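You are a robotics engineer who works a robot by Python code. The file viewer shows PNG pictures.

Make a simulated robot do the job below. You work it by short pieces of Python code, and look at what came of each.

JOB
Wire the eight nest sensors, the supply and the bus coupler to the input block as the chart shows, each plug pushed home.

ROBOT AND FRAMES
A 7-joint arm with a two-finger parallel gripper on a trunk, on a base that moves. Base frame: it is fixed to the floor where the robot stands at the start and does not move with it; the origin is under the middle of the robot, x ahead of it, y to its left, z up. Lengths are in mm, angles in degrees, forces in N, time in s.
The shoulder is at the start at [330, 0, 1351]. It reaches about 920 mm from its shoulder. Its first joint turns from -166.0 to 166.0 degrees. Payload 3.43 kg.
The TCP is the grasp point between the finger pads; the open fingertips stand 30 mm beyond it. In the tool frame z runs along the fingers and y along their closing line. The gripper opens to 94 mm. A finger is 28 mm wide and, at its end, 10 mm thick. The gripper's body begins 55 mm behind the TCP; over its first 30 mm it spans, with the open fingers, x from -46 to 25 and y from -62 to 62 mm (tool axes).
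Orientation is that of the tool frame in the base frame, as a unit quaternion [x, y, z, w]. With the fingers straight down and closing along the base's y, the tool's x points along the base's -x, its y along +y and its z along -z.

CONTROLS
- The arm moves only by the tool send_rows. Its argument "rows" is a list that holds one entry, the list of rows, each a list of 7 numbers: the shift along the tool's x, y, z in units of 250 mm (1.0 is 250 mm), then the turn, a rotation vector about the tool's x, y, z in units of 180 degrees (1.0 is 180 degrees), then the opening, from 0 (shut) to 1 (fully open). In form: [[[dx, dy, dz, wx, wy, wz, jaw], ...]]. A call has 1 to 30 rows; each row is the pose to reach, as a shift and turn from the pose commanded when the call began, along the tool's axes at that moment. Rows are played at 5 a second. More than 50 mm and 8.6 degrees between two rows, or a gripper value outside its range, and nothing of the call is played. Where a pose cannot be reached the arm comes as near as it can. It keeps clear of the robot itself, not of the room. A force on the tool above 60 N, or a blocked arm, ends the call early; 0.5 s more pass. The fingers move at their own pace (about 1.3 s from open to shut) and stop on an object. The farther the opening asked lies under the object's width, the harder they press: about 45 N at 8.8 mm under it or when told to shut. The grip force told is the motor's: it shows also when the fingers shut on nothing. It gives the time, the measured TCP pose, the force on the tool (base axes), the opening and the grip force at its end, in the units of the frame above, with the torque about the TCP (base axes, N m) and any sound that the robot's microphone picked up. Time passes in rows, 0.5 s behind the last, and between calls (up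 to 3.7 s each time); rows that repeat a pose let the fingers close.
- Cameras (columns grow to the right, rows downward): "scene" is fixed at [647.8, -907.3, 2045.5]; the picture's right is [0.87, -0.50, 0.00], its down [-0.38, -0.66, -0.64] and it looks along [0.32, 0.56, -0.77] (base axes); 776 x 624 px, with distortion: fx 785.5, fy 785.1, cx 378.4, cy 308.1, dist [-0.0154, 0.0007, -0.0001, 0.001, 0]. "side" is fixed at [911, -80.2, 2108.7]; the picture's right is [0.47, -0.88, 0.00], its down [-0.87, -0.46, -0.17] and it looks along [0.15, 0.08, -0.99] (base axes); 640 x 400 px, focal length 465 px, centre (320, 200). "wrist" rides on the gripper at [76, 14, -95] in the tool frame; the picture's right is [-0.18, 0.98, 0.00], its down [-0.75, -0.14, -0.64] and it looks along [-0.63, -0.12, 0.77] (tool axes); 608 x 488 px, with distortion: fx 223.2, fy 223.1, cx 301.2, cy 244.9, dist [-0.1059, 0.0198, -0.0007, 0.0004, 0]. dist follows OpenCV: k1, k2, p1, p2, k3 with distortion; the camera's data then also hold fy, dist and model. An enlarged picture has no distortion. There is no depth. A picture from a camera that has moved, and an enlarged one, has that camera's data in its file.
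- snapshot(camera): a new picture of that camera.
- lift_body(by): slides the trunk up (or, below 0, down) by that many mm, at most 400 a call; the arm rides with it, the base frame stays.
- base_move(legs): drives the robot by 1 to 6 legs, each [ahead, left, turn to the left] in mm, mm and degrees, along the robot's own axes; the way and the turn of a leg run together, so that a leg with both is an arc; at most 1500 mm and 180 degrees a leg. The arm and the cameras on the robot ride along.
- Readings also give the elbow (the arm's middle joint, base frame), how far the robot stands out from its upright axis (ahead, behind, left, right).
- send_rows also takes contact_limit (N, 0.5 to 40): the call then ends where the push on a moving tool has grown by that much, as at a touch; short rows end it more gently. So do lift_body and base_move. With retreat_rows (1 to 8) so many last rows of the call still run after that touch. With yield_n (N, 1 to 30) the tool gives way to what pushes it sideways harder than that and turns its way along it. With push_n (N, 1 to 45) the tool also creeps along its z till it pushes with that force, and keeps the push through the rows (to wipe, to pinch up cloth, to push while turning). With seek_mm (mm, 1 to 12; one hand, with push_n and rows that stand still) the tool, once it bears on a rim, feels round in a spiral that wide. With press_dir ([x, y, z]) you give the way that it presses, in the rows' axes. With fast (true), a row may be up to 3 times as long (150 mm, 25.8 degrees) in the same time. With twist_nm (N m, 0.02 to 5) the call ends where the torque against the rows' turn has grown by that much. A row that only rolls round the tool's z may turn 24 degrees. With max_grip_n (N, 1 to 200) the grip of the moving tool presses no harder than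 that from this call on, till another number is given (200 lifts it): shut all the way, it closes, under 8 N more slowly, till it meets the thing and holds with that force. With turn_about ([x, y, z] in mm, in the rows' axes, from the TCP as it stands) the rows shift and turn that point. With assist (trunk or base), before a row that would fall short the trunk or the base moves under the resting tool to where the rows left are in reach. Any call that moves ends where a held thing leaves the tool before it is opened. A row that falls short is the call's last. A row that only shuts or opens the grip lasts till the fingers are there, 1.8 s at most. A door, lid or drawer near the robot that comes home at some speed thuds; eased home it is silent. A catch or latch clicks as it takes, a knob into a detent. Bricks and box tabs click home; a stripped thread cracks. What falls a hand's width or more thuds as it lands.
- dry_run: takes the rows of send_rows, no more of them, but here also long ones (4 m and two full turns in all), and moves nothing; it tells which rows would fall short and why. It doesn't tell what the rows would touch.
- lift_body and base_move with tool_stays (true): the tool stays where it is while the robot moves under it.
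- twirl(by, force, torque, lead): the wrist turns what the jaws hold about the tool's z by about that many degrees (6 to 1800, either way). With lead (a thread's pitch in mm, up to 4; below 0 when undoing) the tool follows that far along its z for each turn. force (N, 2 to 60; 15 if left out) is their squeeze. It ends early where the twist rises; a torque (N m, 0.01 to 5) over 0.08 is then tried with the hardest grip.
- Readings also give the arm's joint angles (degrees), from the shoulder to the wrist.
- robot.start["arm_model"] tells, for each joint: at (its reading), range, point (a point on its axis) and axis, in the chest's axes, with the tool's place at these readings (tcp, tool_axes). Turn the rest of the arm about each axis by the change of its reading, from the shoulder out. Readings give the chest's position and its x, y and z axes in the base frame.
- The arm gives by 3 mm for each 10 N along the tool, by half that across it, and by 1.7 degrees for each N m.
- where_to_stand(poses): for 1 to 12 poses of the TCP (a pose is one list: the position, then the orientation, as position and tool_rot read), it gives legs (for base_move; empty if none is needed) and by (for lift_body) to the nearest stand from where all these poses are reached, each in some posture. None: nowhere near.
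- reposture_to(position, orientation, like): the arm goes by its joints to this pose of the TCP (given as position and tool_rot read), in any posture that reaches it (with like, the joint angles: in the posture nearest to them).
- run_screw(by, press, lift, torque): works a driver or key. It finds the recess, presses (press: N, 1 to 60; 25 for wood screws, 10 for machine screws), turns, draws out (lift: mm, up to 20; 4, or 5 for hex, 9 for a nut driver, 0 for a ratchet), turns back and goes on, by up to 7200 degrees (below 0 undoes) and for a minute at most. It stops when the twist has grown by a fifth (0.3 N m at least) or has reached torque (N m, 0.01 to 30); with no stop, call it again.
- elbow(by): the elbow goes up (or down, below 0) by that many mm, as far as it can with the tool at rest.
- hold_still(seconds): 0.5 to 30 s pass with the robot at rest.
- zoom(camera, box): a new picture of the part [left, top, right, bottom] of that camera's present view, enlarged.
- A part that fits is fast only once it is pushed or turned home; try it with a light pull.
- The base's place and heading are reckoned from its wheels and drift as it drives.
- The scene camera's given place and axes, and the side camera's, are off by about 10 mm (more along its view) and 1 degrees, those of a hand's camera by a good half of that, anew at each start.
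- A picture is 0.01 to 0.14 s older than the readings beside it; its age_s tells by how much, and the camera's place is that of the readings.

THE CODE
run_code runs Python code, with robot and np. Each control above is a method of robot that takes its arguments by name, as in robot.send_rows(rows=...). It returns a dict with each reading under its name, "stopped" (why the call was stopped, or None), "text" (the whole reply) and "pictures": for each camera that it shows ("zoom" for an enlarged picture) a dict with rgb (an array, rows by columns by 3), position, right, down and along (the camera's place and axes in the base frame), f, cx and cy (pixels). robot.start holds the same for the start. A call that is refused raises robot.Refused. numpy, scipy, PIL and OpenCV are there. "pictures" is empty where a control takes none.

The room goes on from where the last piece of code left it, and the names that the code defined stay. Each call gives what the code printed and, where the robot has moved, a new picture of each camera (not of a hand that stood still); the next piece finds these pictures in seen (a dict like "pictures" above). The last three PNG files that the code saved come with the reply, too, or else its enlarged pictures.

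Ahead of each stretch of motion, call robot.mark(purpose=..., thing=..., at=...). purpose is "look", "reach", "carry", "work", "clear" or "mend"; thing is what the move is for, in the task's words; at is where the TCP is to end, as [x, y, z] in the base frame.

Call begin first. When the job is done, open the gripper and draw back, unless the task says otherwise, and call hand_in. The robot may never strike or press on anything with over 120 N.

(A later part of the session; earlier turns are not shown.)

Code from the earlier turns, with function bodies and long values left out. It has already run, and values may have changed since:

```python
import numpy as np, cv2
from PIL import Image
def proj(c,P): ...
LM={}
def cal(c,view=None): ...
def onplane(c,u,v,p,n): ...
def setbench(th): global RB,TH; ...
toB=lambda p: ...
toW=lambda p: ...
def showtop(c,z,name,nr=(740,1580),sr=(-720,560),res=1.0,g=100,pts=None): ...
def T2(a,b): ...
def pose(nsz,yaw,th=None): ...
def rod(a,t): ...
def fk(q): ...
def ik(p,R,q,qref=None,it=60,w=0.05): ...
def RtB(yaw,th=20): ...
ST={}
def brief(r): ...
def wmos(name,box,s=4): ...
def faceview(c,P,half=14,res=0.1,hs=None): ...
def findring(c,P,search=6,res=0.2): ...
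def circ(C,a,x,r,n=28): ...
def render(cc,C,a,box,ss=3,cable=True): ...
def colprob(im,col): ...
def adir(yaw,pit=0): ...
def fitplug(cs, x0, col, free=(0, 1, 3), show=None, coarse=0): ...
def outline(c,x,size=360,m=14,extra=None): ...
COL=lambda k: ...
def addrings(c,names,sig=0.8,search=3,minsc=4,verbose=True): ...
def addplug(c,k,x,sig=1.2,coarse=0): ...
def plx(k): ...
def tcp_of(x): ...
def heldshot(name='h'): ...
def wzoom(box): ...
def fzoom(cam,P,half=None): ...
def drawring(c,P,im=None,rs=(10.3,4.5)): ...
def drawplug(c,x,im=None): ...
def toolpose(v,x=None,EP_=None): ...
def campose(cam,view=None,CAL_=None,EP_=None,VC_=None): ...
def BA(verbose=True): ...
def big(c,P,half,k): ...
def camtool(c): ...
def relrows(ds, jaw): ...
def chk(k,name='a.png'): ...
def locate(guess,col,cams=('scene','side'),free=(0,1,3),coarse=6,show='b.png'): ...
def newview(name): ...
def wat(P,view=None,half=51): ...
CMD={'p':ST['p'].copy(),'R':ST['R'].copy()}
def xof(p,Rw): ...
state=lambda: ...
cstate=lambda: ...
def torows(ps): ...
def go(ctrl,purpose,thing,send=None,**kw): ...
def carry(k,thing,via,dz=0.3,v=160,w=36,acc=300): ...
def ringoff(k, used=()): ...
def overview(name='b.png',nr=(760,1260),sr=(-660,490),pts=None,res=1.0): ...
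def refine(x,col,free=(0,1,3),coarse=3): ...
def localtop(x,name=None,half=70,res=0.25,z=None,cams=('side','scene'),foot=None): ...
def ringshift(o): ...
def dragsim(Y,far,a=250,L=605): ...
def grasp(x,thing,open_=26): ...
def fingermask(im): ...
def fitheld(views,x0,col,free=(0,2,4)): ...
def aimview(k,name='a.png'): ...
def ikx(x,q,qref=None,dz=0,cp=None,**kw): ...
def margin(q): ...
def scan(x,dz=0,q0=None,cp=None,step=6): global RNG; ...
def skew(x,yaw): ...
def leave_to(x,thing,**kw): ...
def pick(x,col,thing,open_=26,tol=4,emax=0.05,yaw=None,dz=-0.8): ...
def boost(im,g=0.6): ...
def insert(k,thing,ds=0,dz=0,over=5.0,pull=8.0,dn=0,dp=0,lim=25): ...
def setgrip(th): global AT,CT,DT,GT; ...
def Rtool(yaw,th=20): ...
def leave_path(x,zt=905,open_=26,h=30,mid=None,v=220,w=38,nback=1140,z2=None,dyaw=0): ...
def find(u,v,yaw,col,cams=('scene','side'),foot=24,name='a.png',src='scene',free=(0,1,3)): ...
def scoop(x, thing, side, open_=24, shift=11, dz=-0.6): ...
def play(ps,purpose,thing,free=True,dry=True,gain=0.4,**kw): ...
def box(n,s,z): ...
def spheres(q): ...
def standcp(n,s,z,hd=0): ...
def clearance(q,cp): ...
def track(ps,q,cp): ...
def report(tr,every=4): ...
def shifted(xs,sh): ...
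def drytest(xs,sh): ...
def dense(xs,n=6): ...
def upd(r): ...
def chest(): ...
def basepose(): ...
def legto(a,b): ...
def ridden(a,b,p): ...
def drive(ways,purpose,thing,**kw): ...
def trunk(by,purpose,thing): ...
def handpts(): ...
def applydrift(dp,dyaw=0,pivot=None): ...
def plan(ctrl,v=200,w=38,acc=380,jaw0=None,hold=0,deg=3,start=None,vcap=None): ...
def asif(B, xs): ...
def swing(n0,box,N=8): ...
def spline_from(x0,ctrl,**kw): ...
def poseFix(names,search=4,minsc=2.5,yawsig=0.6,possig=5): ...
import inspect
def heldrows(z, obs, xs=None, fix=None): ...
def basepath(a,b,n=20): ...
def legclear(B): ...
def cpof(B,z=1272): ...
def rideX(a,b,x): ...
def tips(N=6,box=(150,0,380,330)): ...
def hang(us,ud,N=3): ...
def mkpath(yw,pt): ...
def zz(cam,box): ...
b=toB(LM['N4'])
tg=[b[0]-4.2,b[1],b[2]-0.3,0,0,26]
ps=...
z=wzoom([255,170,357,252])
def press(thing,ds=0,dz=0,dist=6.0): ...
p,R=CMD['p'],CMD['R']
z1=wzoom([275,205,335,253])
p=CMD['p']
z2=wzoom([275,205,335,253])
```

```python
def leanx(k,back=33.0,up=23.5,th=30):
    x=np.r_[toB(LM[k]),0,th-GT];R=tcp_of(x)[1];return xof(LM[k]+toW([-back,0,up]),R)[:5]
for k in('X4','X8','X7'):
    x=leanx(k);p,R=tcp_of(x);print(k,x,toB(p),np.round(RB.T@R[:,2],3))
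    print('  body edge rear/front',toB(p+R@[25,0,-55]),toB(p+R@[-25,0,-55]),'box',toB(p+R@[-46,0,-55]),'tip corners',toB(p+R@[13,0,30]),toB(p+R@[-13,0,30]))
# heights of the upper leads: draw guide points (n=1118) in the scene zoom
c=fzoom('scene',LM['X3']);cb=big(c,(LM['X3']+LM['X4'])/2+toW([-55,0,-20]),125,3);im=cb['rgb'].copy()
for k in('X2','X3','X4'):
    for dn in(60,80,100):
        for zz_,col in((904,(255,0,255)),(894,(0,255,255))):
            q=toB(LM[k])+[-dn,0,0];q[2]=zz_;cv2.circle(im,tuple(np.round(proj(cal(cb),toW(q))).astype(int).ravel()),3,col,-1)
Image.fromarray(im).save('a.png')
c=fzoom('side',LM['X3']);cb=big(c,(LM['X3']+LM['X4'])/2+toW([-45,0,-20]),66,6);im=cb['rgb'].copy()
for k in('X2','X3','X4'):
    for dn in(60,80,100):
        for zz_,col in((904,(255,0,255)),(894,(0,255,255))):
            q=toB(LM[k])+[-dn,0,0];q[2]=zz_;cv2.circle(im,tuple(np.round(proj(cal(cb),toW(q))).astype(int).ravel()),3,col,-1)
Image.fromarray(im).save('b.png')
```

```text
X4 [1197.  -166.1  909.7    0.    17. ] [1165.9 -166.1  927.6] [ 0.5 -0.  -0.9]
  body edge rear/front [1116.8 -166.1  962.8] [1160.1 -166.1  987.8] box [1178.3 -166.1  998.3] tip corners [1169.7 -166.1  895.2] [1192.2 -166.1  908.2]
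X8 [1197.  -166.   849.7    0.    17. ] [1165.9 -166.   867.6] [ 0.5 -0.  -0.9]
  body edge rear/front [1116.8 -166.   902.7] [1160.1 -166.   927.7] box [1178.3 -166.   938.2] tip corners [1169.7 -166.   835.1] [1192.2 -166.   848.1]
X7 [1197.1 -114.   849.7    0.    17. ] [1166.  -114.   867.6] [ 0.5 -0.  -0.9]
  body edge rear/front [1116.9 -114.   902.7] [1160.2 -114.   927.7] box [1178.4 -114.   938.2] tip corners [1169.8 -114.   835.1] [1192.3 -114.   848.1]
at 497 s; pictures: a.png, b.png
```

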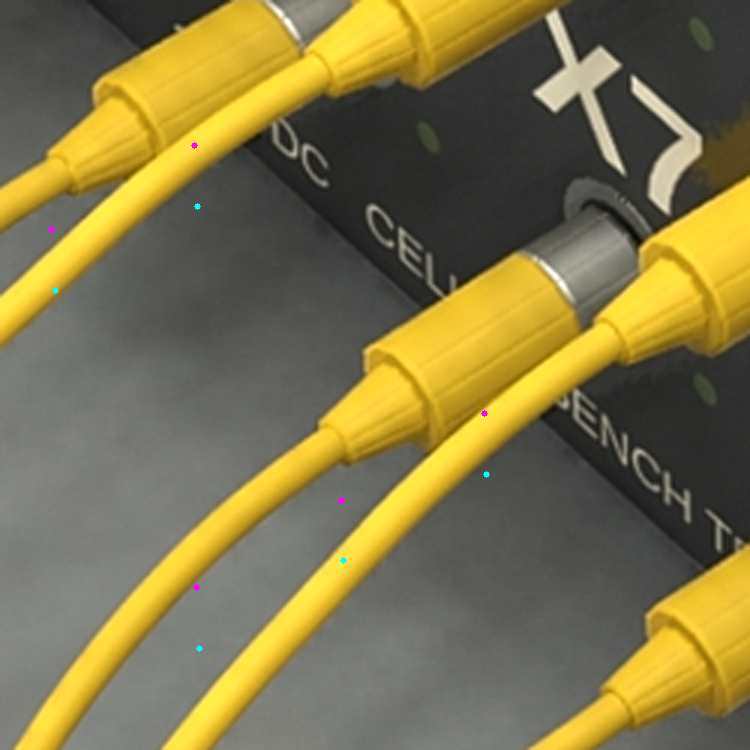

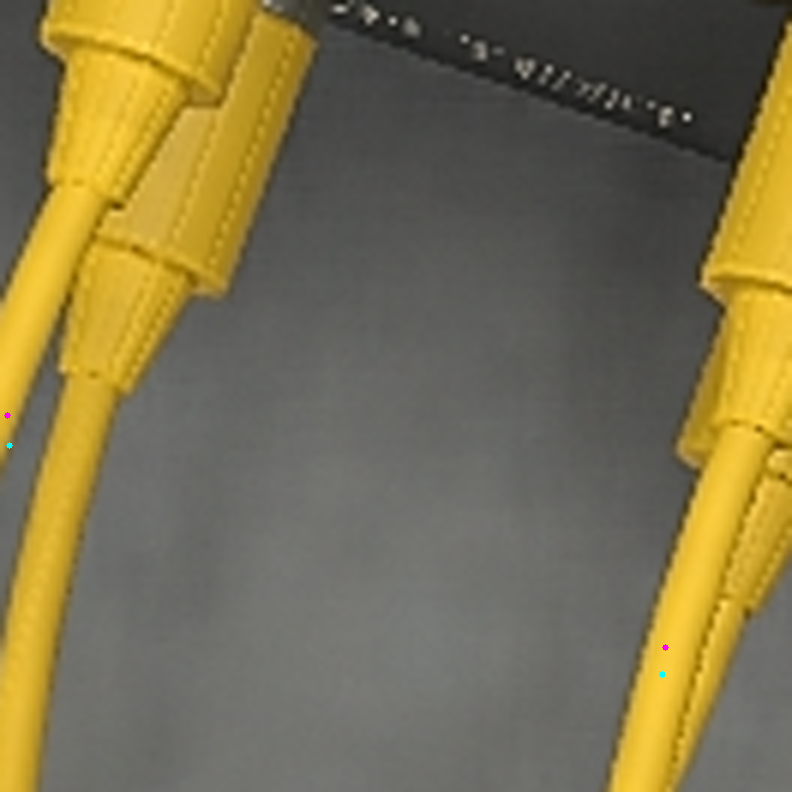

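```python
s=cstate();x=leanx('X4')
ps,Y=plan([[s[0]-5,s[1],s[2]+25,0,0,27],[1140,s[1]-5,960,0,4,27],[1130,-40,985,0,12,27],[1160,x[1],975,0,17,27],[x[0]-13,x[1],x[2]+24,0,17,27],list(x)+[27]],v=190,w=38,acc=300,hold=1,jaw0=27,vcap=lambda d:200 if d[1]>-140 else min(200,70+2.3*max(0,d[2]-x[2])))
print(np.round(Y[:,:5]));report(track(ps,ST['r']['joint angles'],chest()),6)
r=play(ps,'mend','plug in socket X4, standing 1 mm proud')
fx=poseFix(['X3','X2','X1','BBUS','X7','N5'])
z=wzoom([255,170,357,252]);Image.fromarray(drawplug(z,np.r_[toB(LM['X4'])-[1.4,0,0],0,0])).save('a.png');print(state())
```

```text
[[1196.  120.  850.    0.   -0.]
 [1190.  119.  866.    0.    0.]
 [1178.  115.  892.    0.    1.]
 [1162.  104.  923.    0.    3.]
 [1148.   83.  948.    0.    5.]
 [1139.   51.  964.    0.    7.]
 [1136.   15.  974.    0.    9.]
 [1136.  -21.  978.    0.   11.]
 [1139.  -58.  980.    0.   13.]
 [1145.  -95.  979.    0.   14.]
 [1154. -129.  973.    0.   16.]
 [1166. -153.  960.    0.   16.]
 [1179. -164.  941.    0.   17.]
 [1189. -166.  924.    0.   17.]
 [1195. -166.  913.    0.   17.]
 [1197. -166.  910.    0.   17.]]
   0 [-11  61  73  60 -56 -76  -6] m 39 e 0.0 (15, 'grip', 'input')
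   6 [-18  63  74  98 -53 -89 -31] m 26 e 0.0 (126, 'grip', 'input')
   12 [  5  61  75  92 -38 -84 -48] m 31 e 0.0 (76, 'grip', 'input')
   16 [  7  60  75  86 -36 -79 -47] m 36 e 0.0 (45, 'grip', 'input')
   min margin 25 max e 0.0 min clear (15, 'grip', 'input')
mend 17 rows t 500.0 stop None F [-0.4 -0.2  0.5] q [  7  60  76  86 -36 -79 -47] elb [ 845   97 1091]  
   at [1195.3 -167.2  909.6   -0.1   17.    27.5] err [-1.7 -1.2 -0.1 -0.1  0. ]
X3 9.0 [-1.1  0.4]; X2 9.3 [-1.8  0.4]; X1 8.9 [-2.5  0.4]; BBUS 9.9 [0.6 1. ]; X7 9.5 [-1.1  1.3]; N5 5.2 [2.1 2. ]; 
hand is off by [-2.15, 0.6, 0.54, -0.14] +- [0.14, 0.17, 0.13, 0.07] res [-0.3  0.2 -0.2  0.1  0.2 -0.1  0.   0.3  0.1  0.2  0.  -0.5]
[1196.3 -166.5  909.7   -0.    17.    27.5]
at 500 s; pictures: scene, wrist, side, a.png
```

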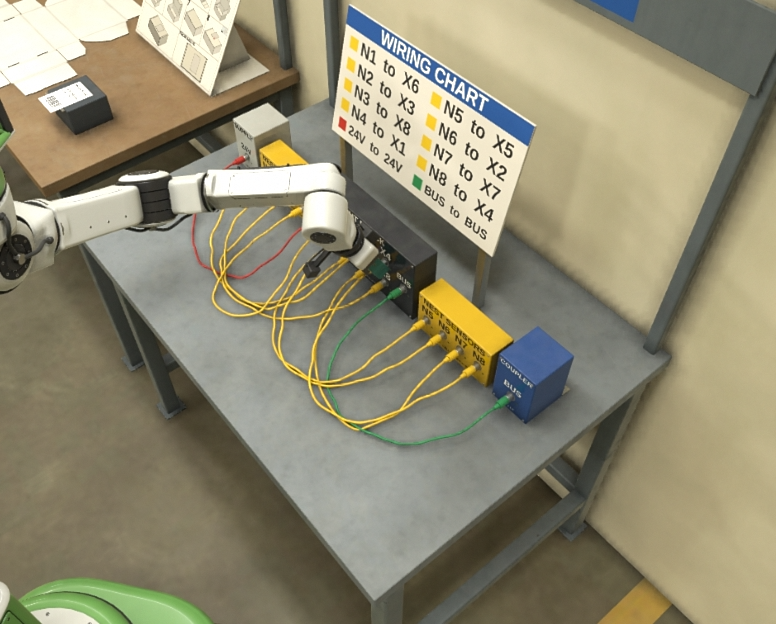

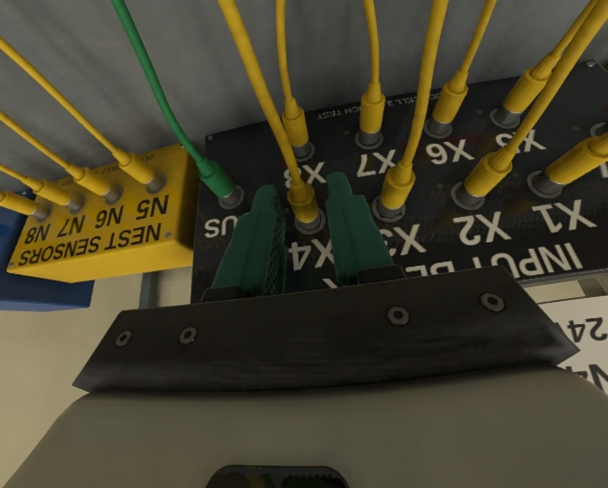

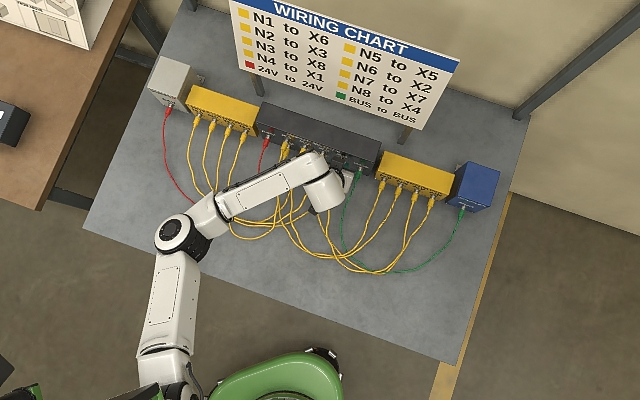

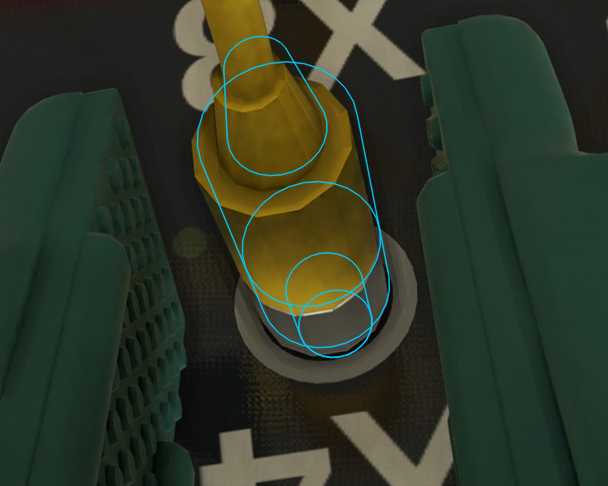

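```python
applydrift(toW([fx[0],fx[1],0]),fx[3])
def relax(thing,back):
    p,R=CMD['p'],CMD['R'];return play([(p+toW([-back*.55,0,0]),R,0),(p+toW([-back,0,0]),R,0),(p+toW([-back,0,0]),R,27)],'clear',thing,free=False,dry=False)
z0=wzoom([275,200,335,248])
r=press('plug in socket X4, pressed fully home',ds=-0.2,dist=7.5)
F=toB(r.get('mean force',r['force']));print(F)
if not r['stopped'] and F[0]<-14:
    r=relax('plug in socket X4',5.8)
z2=wzoom([275,200,335,248]);Image.fromarray(np.hstack([z0['rgb'],z2['rgb']])).save('a.png')
```

```text
mend 1 rows t 501.0 stop None F [-0.7  0.9  0.6] q [  7  60  76  86 -36 -79 -47] elb [ 845   98 1092]  
   at [1193.3 -166.6  909.3   -0.3   17.    13.5] err [-0.9 -0.4 -0.4 -0.1  0. ]
width 13.5 None
work 6 rows t 502.4 stop None F [-17.9   4.8   3. ] q [  8  60  75  85 -37 -80 -46] elb [ 842   94 1091]  
   at [1194.7 -166.2  910.2   -0.1   16.4   13.5] err [-7.  -0.   0.5  0.1 -0.6]
[-17.9   4.8   3. ]
clear 3 rows t 503.7 stop None F [ 0.1  0.1 -0.1] q [  7  60  76  85 -36 -79 -46] elb [ 842   93 1092]  
   at [1194.4 -167.4  909.9   -0.4   17.1   27.5] err [-1.4 -1.2  0.3 -0.2  0.1]
at 504 s; pictures: scene, wrist, side, a.png
```

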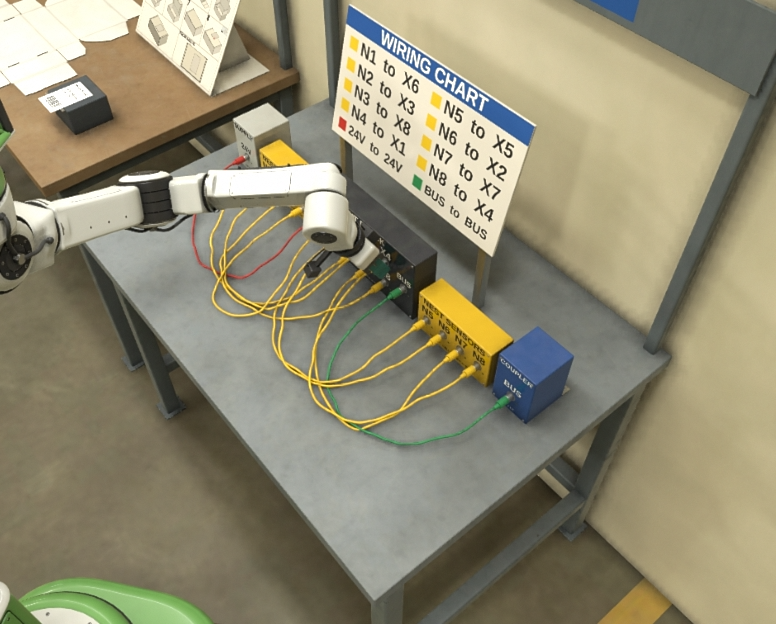

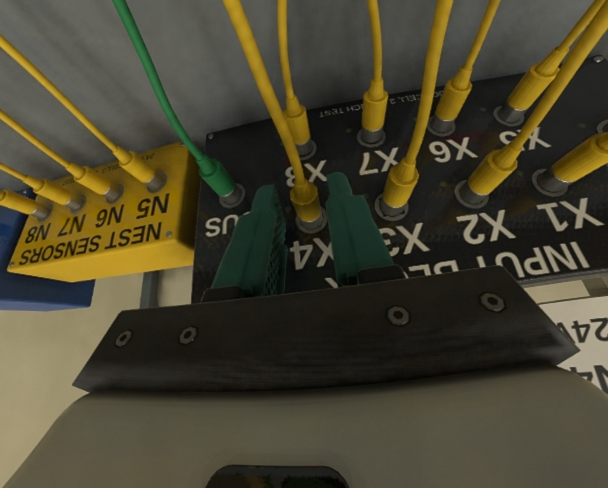

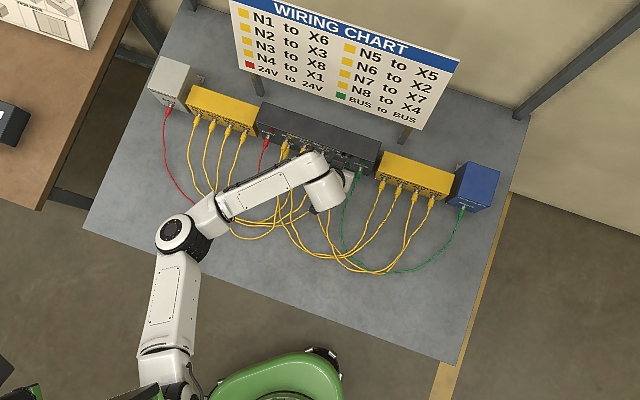

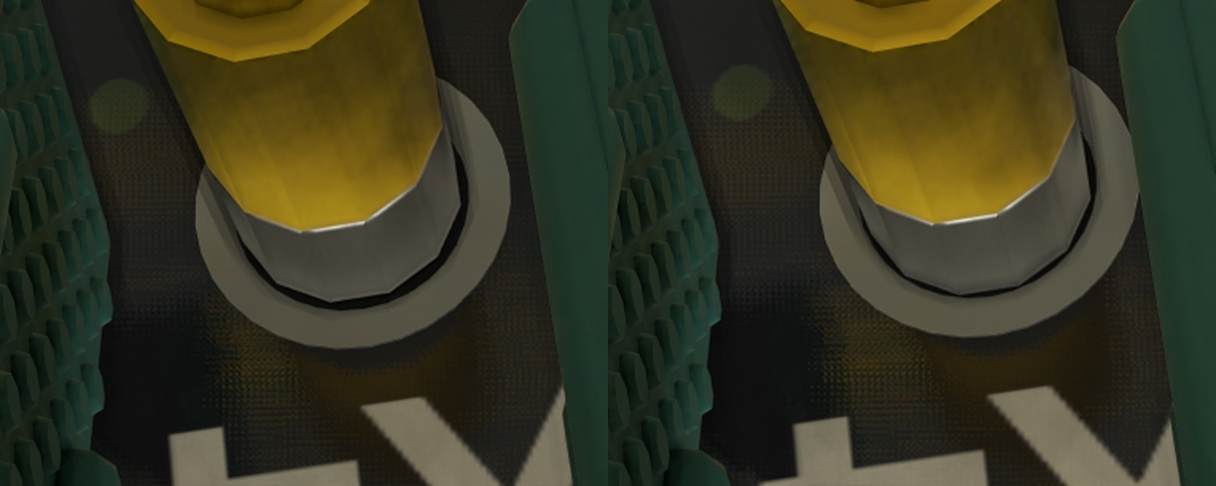

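```python
x=leanx('X8',back=33.5,up=24);s=cstate()
ps,Y=plan([[s[0]-2,x[1]+0.4,s[2]-20,0,17,27],[x[0]-2,x[1]+0.4,x[2]+15,0,17,27],[x[0],x[1]+0.4,x[2],0,17,27]],v=80,acc=160,hold=1,jaw0=27)
report(track(ps,ST['r']['joint angles'],chest()),6)
r=play(ps,'mend','plug in socket X8, standing 1 mm proud')
fx=poseFix(['X7','X6','X5','BBUS','N5','N6'])
z=wzoom([255,170,357,252]);cb=big(fzoom('scene',LM['X8']),LM['X8']+toW([-40,0,30]),190,1.3);h=min(486,cb['rgb'].shape[0]);Image.fromarray(np.hstack([z['rgb'][:h],cb['rgb'][:h]])).save('a.png');print(state())
```

```text
0 [  7  59  76  85 -36 -79 -47] m 36 e 0.0 (45, 'box', 'input')
   6 [  8  55  78  80 -33 -72 -46] m 43 e 0.0 (23, 'box', 'input')
   7 [  8  55  78  80 -33 -72 -46] m 43 e 0.0 (23, 'box', 'input')
   min margin 36 max e 0.0 min clear (23, 'box', 'input')
mend 8 rows t 505.5 stop None F [-0.6 -1.  -0.5] q [  8  56  78  80 -33 -73 -46] elb [ 833   86 1068]  
   at [1196.2 -167.1  850.9   -0.1   17.    27.5] err [-0.3 -1.5  0.7 -0.1  0. ]
X7 9.7 [ 0.8 -0.6]; X6 8.1 [ 0.9 -0.6]; X5 3.5 [ 1.2 -0.4]; BBUS 1.0 [3.5 1.2]; N5 4.4 [ 0.3 -0.4]; N6 4.1 [ 0.1 -0.4]; 
hand is off by [0.45, -0.59, 0.23, -0.04] +- [0.11, 0.21, 0.11, 0.07] res [-0.   0.3  0.6  0.3 -0.3 -0.5 -0.1  0.   0.   0.1]
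[1196.4 -166.2  850.5   -0.    17.    27.5]
at 506 s; pictures: scene, wrist, side, a.png
```

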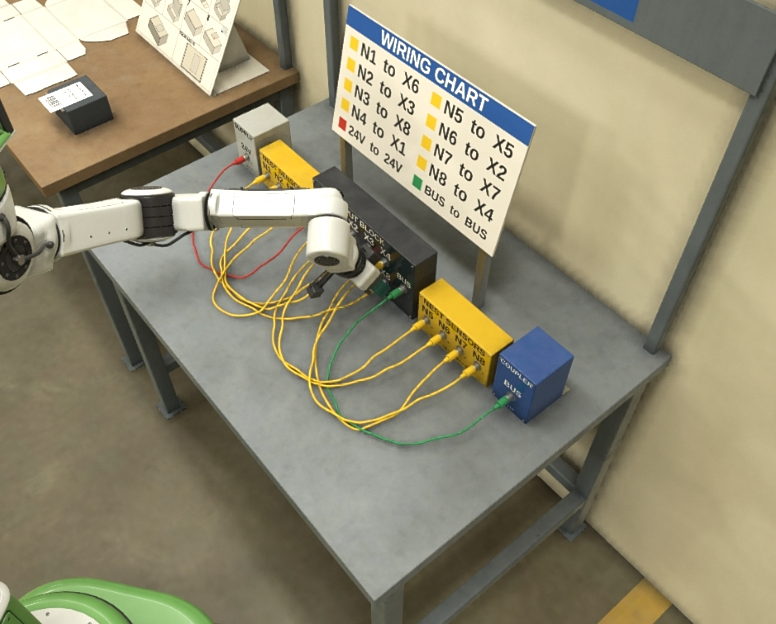

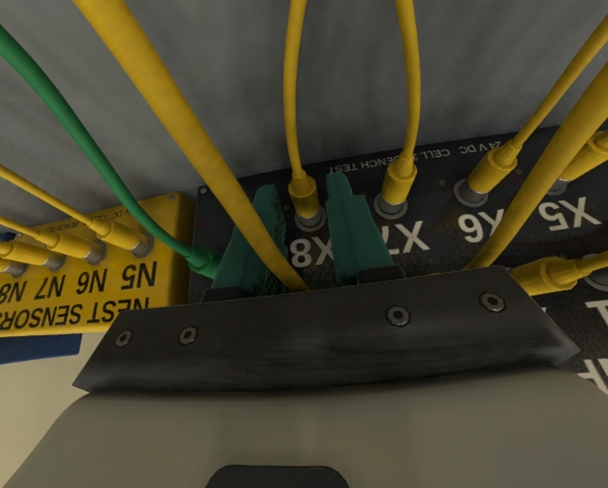

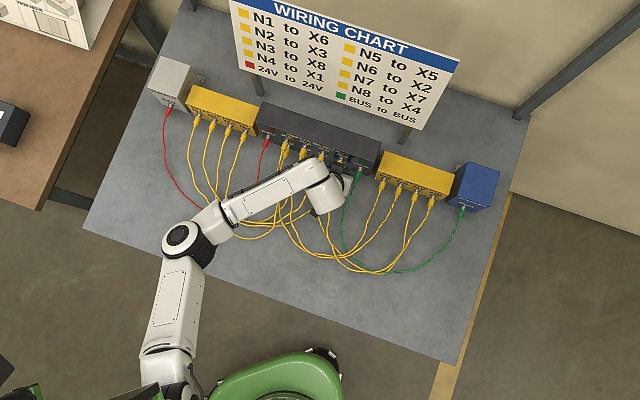

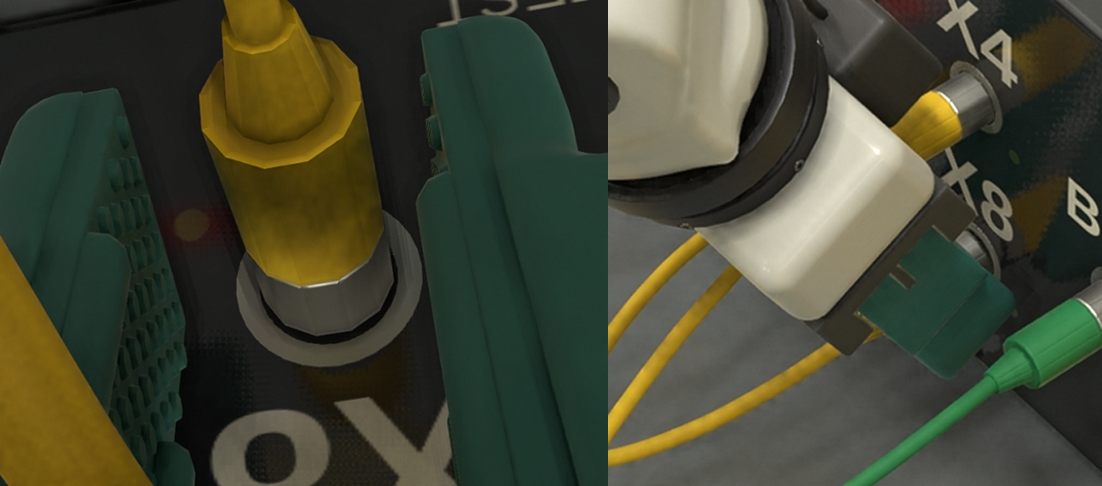

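```python
applydrift(toW([fx[0],fx[1],0]),fx[3])
z0=wzoom([275,195,335,243])
r=press('plug in socket X8, pressed fully home',ds=0.9,dz=-1.2,dist=7.8)
F=toB(r.get('mean force',r['force']));print(F)
z1=wzoom([275,195,335,243])
if not r['stopped'] and F[0]<-14:
    r=relax('plug in socket X8',5.8)
z2=wzoom([275,195,335,243]);Image.fromarray(np.hstack([z0['rgb'][:,100:560],z1['rgb'][:,100:560],z2['rgb'][:,100:560]])).save('a.png')
```

```text
mend 1 rows t 506.3 stop None F [ 0.2  0.3 -0.1] q [  8  56  78  80 -33 -72 -46] elb [ 829   83 1064]  
   at [1195.3 -166.7  849.1   -0.2   17.1   13.6] err [-1.5 -0.8 -0.2 -0.1  0.1]
width 13.6 None
work 6 rows t 507.7 stop None F [-21.9   1.6   4.6] q [  8  56  78  79 -34 -73 -45] elb [ 834   83 1067]  
   at [1195.6 -166.   849.2   -0.1   15.7   13.4] err [-9.  -0.1 -0.1  0.  -1.3]
[-21.9   1.6   4.6]
clear 3 rows t 508.8 stop None F [-0.5  0.4  0.5] q [  8  56  78  80 -33 -72 -46] elb [ 834   84 1066]  
   at [1198.7 -166.3  848.7   -0.    17.    27.5] err [-0.2 -0.3 -0.6  0.1 -0. ]
at 509 s; pictures: scene, wrist, side, a.png
```

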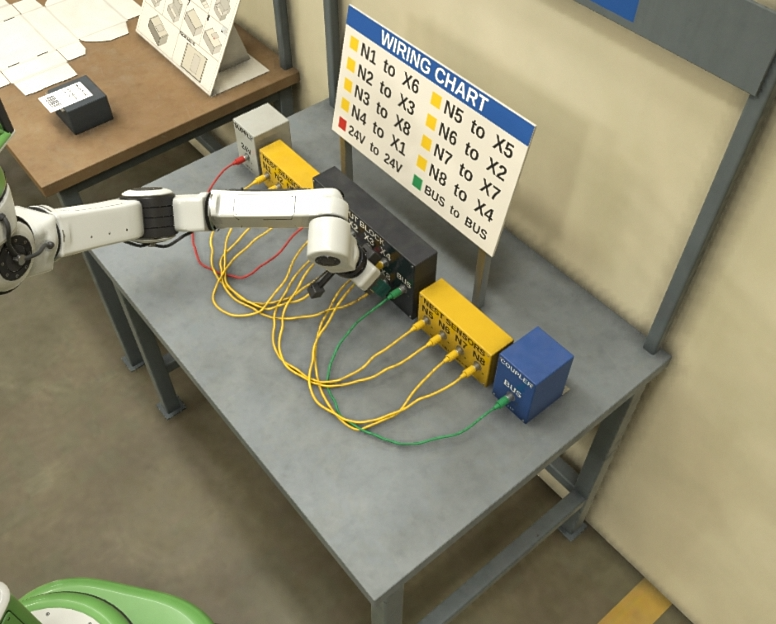

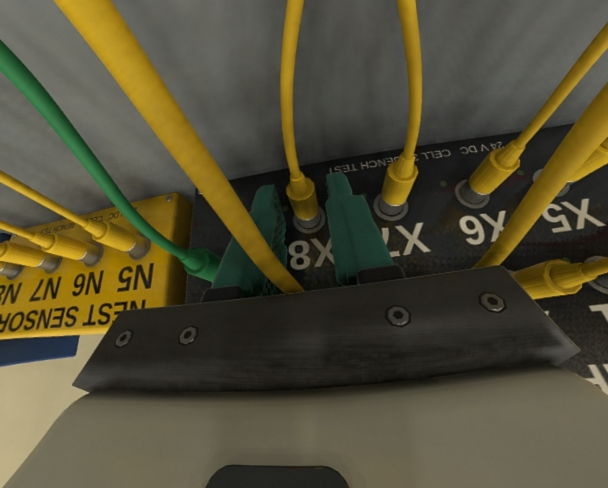

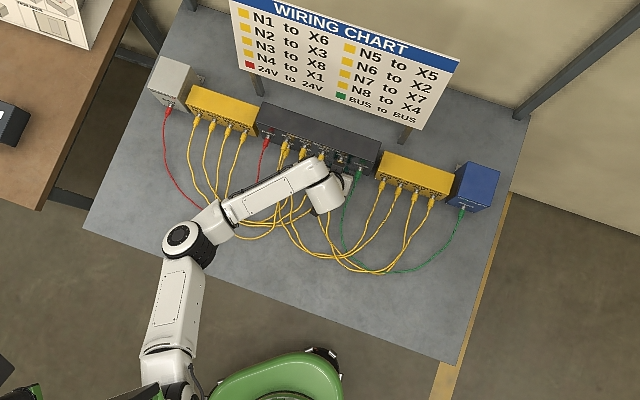

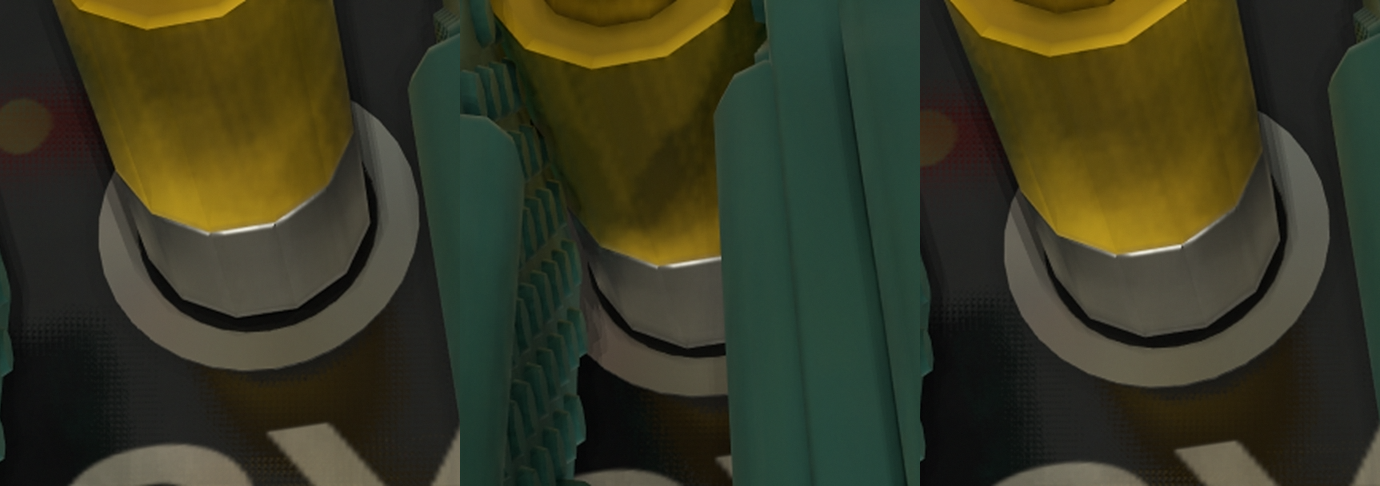

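```python
ims=[]
for k in['X8','X7','X6','BBUS','N5','N6']:
    z=wat(LM[k]-5*adir(0));cb=big(z,LM[k]-7*adir(0),300,1);im=cv2.resize(cb['rgb'],(300,300));im=np.clip(im*1.5,0,255).astype(np.uint8);cv2.putText(im,k,(5,20),0,0.7,(255,0,255),2);ims.append(im)
Image.fromarray(np.vstack([np.hstack(ims[:3]),np.hstack(ims[3:])])).save('a.png')
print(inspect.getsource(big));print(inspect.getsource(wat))
```

```text
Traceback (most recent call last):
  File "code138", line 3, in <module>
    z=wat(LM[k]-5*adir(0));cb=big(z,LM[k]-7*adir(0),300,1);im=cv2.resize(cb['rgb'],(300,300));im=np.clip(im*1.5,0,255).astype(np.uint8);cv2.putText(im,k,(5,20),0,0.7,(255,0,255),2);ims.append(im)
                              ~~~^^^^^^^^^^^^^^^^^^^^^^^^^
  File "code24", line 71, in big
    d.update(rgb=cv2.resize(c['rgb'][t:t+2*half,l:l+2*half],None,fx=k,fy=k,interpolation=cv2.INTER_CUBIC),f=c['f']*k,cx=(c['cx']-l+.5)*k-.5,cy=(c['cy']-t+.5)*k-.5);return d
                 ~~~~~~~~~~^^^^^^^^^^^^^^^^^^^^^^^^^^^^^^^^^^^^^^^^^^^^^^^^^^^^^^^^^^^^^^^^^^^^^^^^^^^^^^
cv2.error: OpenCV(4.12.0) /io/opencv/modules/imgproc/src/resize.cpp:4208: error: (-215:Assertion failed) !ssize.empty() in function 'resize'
at 509 s; pictures: 1010_zoom.png, 1011_zoom.png
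```

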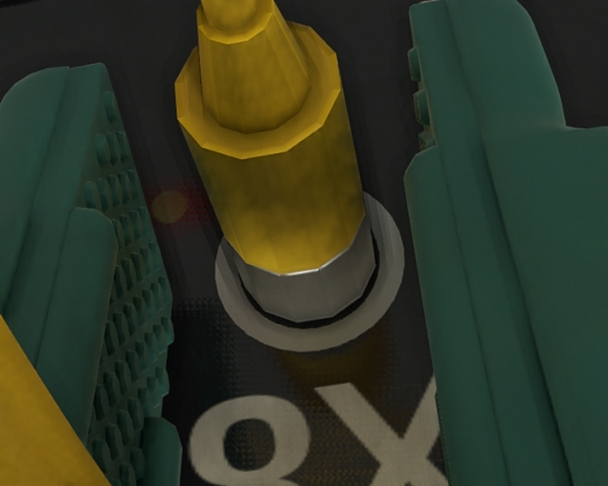

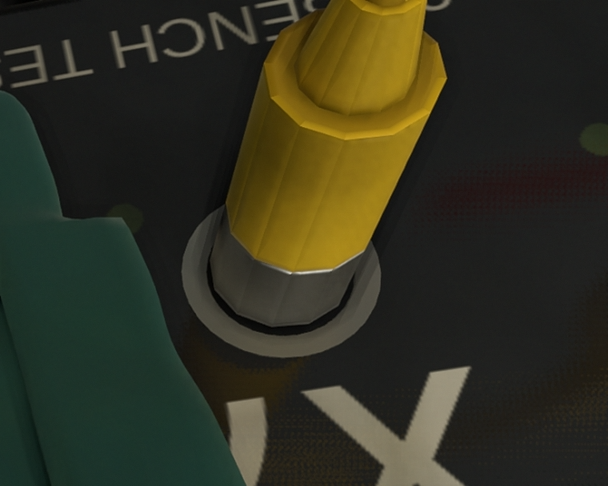

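```python
x=leanx('X7',back=33.5,up=23.2);s=cstate()
c=[[s[0]-4,s[1],s[2]+25,0,17,27],[1190,s[1],905,0,17,27],[1186,s[1],958,0,17,27],[1186,x[1],958,0,17,27],[1190,x[1],905,0,17,27],[x[0]-2,x[1],x[2]+18,0,17,27],list(x)+[27]]
ps,Y=plan(c,v=120,acc=220,hold=1,jaw0=27,deg=2);print(np.round(Y[:,:3],1))
bad=[y for y in Y if y[2]<930 and min(abs(y[1]-s[1]),abs(y[1]-x[1]))>2];assert not bad
r=play(ps,'mend','plug in socket X7, standing 1 mm proud')
fx=poseFix(['X8','X6','X5','BBUS','N5','N6'])
z=wzoom([255,170,357,252]);Image.fromarray(z['rgb']).save('a.png');print(state())
```

```text
[[1198.2 -165.9  853.2]
 [1196.3 -165.9  864.9]
 [1193.2 -165.9  884.3]
 [1190.2 -165.9  906.8]
 [1188.2 -165.9  929.1]
 [1186.9 -163.   946.4]
 [1186.2 -152.7  955.8]
 [1186.  -134.7  957.7]
 [1186.5 -120.8  951.7]
 [1187.5 -114.4  937.7]
 [1189.3 -114.   915.9]
 [1191.5 -114.   893.3]
 [1193.7 -114.   874.1]
 [1195.3 -114.   860.4]
 [1196.3 -114.   852.1]
 [1196.6 -114.   849.4]]
mend 17 rows t 512.3 stop None F [ 0.6 -0.2 -0.5] q [  0  55  79  82 -34 -71 -41] elb [ 808  118 1063]  
   at [1196.4 -114.3  849.1   -0.    17.2   27.5] err [-0.2 -0.3 -0.2 -0.   0.2]
X8 2.1 [-0.9 -0.1]; X6 8.9 [-0.6  0.1]; X5 8.3 [-0.7  0.2]; BBUS 9.8 [-0.5 -0.1]; N5 3.9 [-0.8 -0.2]; N6 3.7 [-4.3  0. ]; 
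hand is off by [-0.02, 0.18, -0.1, 0.3] +- [0.31, 0.31, 0.16, 0.16] res [ 0.8  0.3  0.   0.8 -1.2  0.4 -3.5 -0.   8.6 -3.8]
[1196.5 -114.1  849.3   -0.    17.1   27.5]
at 512 s; pictures: scene, wrist, side, a.png
```

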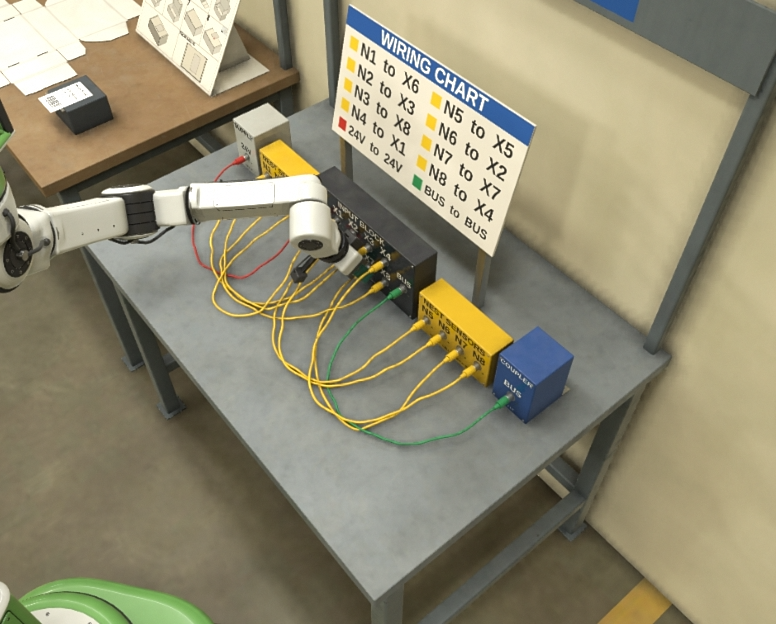

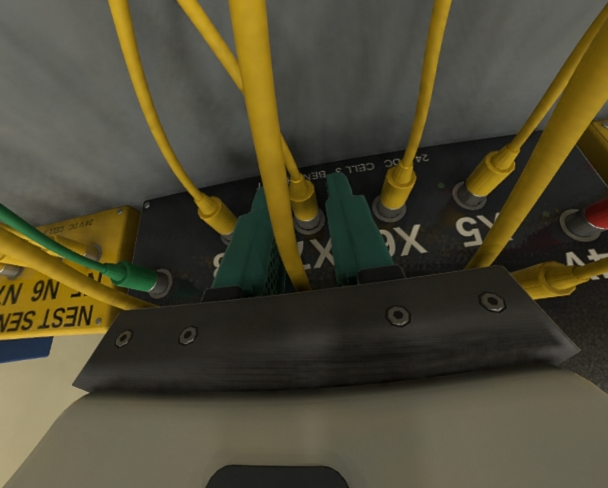

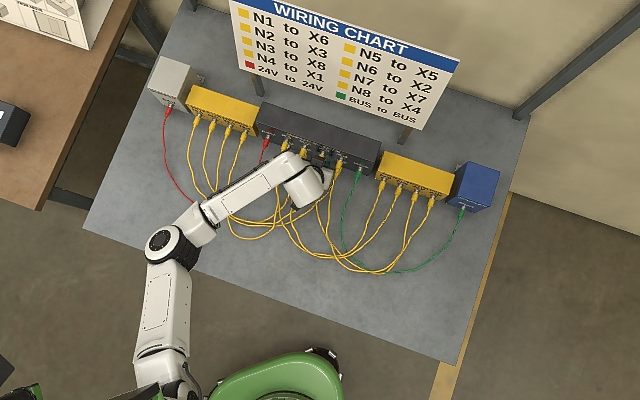

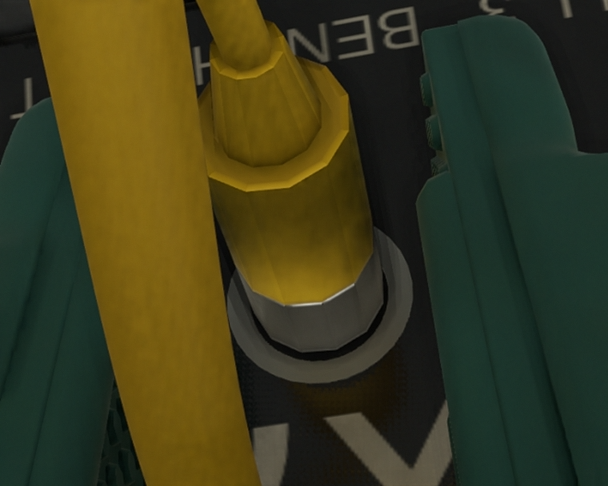

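```python
z0=wzoom([275,197,335,245])
r=press('plug in socket X7, pressed fully home',ds=-0.2,dist=7.8)
F=toB(r.get('mean force',r['force']));print(F,r['ft_torque'])
z1=wzoom([275,197,335,245])
assert not r['stopped'] and F[0]<-14
r=relax('plug in socket X7',5.8)
z2=wzoom([275,197,335,245]);Image.fromarray(np.hstack([z0['rgb'][:,100:560],z1['rgb'][:,100:560],z2['rgb'][:,100:560]])).save('a.png')
s=cstate()
c=[[s[0]-4,s[1],s[2]+25,0,17,27],[1188,s[1],910,0,17,27],[1178,s[1],985,0,17,27],[1060,60,1040,10,16,70],[900,330,1045,30,14,94]]
ps,Y=plan(c,v=220,acc=300,jaw0=27,deg=2,vcap=lambda d:130 if d[2]<930 else 220);print(np.round(Y[:10],1));assert not [y for y in Y if y[2]<935 and abs(y[1]-s[1])>2]
report(track(ps,ST['r']['joint angles'],chest()),6)
r=play(ps,'clear','hand clear of the wired sockets')
out={}
for k in ['S24','N1','N2','N3','N4','B24','X1','X2','X3','X4','X5','X6','X7','X8','BBUS','N5','N6','N7','N8','CBUS']:
    col='r' if k in('S24','B24') else 'g' if 'BUS' in k else 'y'
    b=toB(LM[k]);c=fzoom('scene',LM[k]-20*adir(0));x,e=fitplug([c],list(b)+[0,0],col,free=(0,));out[k]=round(float(b[0]-x[0]),1)
print(out)
ims=[]
for k in['N3','N4','X1','X3','X4','X6','X7','X8']:
    c=fzoom('scene',LM[k]);cb=big(c,LM[k]-10*adir(0),62,2);im=cv2.resize(cb['rgb'],(280,280),interpolation=cv2.INTER_CUBIC).copy();cv2.putText(im,k,(5,20),0,0.7,(255,0,255),2);ims.append(im)
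Image.fromarray(np.vstack([np.hstack(ims[:4]),np.hstack(ims[4:])])).save('b.png')
```

```text
mend 1 rows t 513.1 stop None F [0.4 0.1 0.2] q [  0  55  79  82 -34 -71 -41] elb [ 811  119 1061]  
   at [1196.4 -114.5  848.7   -0.1   17.1   13.3] err [-0.1 -0.2 -0.6 -0.   0.1]
width 13.3 None
work 6 rows t 514.5 stop None F [-19.1   0.5   1.5] q [  1  55  78  81 -36 -72 -40] elb [ 814  112 1062]  
   at [1195.8 -113.7  848.8   -0.1   15.9   13.4] err [-8.4  0.6 -0.5 -0.1 -1.2]
[-19.1   0.5   1.5] [-0.09, 0.44, 0.04]
clear 3 rows t 515.7 stop None F [ 0.3 -0.2 -0.4] q [  1  55  78  82 -34 -71 -41] elb [ 811  118 1059]  
   at [1197.3 -114.1  849.6   -0.1   16.9   26.5] err [-1.2  0.2  0.4 -0.1 -0.1]
[[1197.6 -114.3  854.9   -0.    17.    27. ]
 [1194.8 -114.3  871.9   -0.    17.    27. ]
 [1190.5 -114.3  896.6    0.    17.    27. ]
 [1186.6 -114.3  921.7    0.    17.    27. ]
 [1183.2 -114.3  946.1    0.    17.    27. ]
 [1176.7 -108.3  966.5    0.3   17.    28.5]
 [1160.7  -87.3  986.1    1.5   16.8   33.7]
 [1138.   -55.  1002.5    3.4   16.7   41.6]
 [1114.3  -20.2 1014.6    5.4   16.5   50.2]
 [1090.7   16.  1022.8    7.7   16.2   57.4]]
   0 [  0  55  78  83 -35 -72 -41] m 43 e 0.0 (22, 'box', 'input')
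   6 [ -5  63  73 100 -43 -88 -45] m 27 e 0.0 (119, 'grip', 'input')
   12 [-41  63  72 121 -53 -97 -41] m 18 e 0.0 (252, 'grip', 'input')
   18 [-67  63  70 116 -59 -94 -26] m 21 e 0.0 (362, 'grip', 'supply')
   20 [-69  63  69 115 -59 -94 -24] m 21 e 0.0 (368, 'grip', 'supply')
   min margin 18 max e 0.0 min clear (22, 'box', 'input')
clear 21 rows t 520.4 stop None F [-0.9  0.2 -0.6] q [-69  63  70 115 -60 -93 -24] elb [ 477  281 1117]  
   at [ 899.6  332.2 1044.3   29.7   14.    92.1] err [-0.4  2.2 -0.7 -0.3  0. ]
{'S24': 0.7, 'N1': 0.6, 'N2': 0.5, 'N3': 0.5, 'N4': 0.4, 'B24': 0.8, 'X1': 0.7, 'X2': 0.5, 'X3': 0.9, 'X4': 0.5, 'X5': 0.6, 'X6': 0.7, 'X7': 0.9, 'X8': 1.1, 'BBUS': 0.8, 'N5': 0.5, 'N6': 0.5, 'N7': 0.6, 'N8': 0.4, 'CBUS': 0.8}
at 520 s; pictures: scene, wrist, side, a.png, b.png
```

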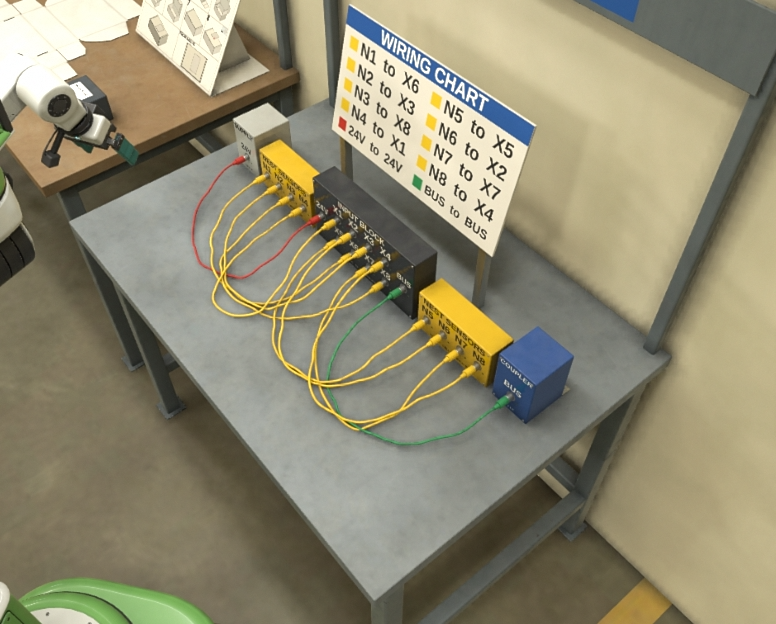

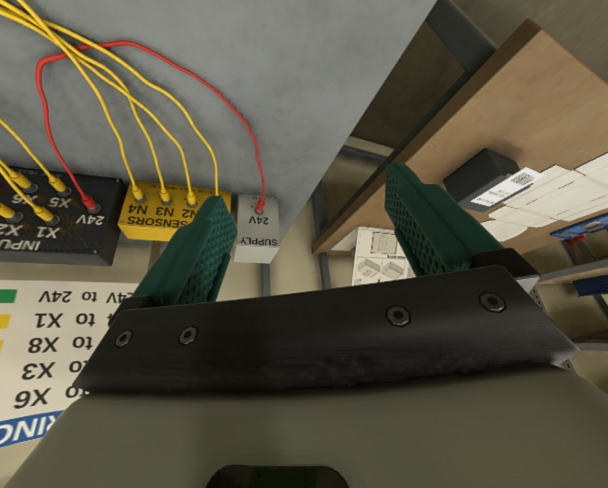

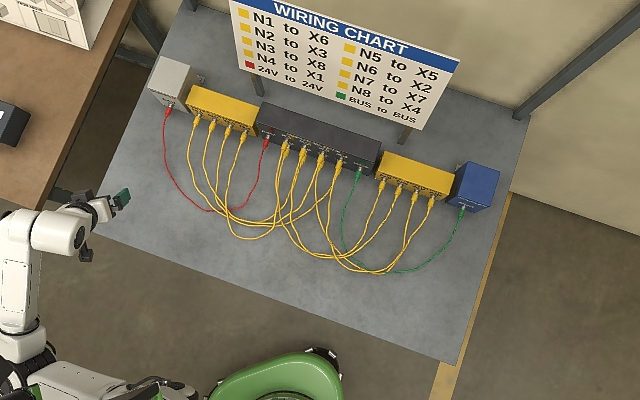

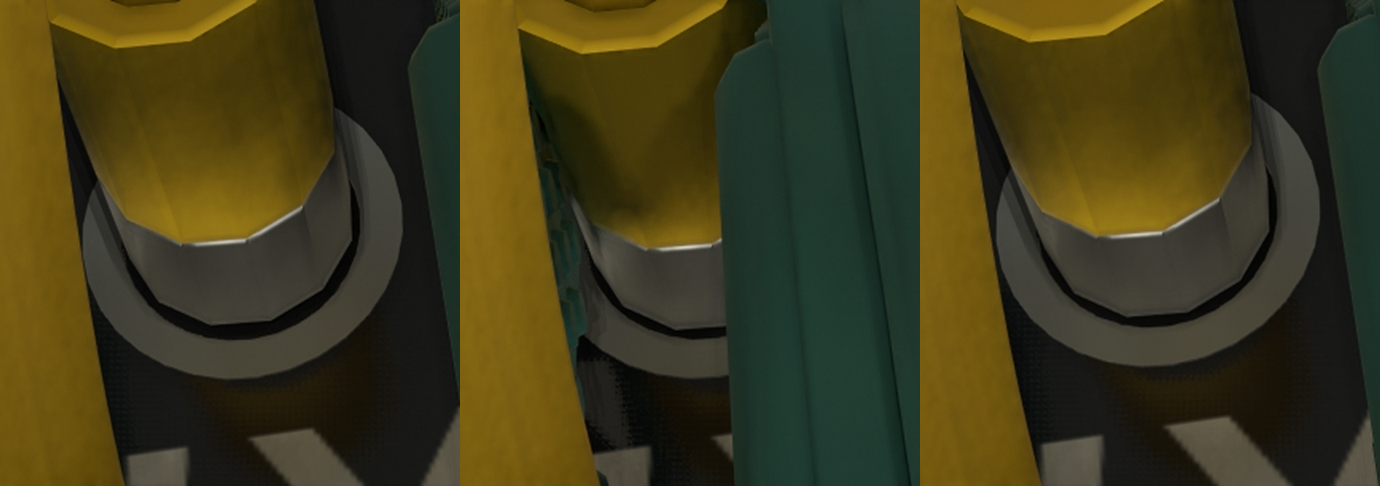

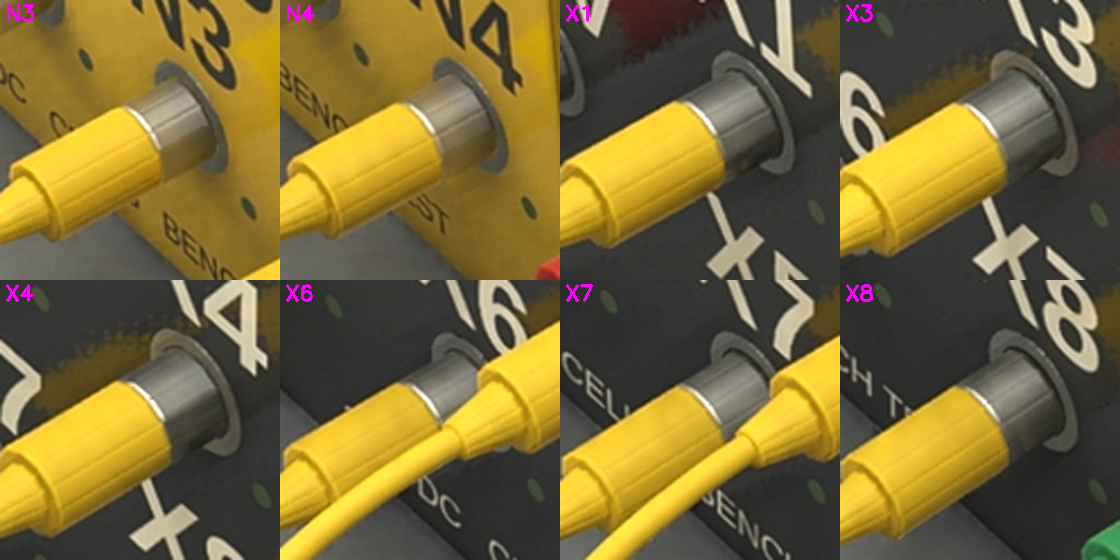

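Request:
hand_in()

```text
Handed in.
```

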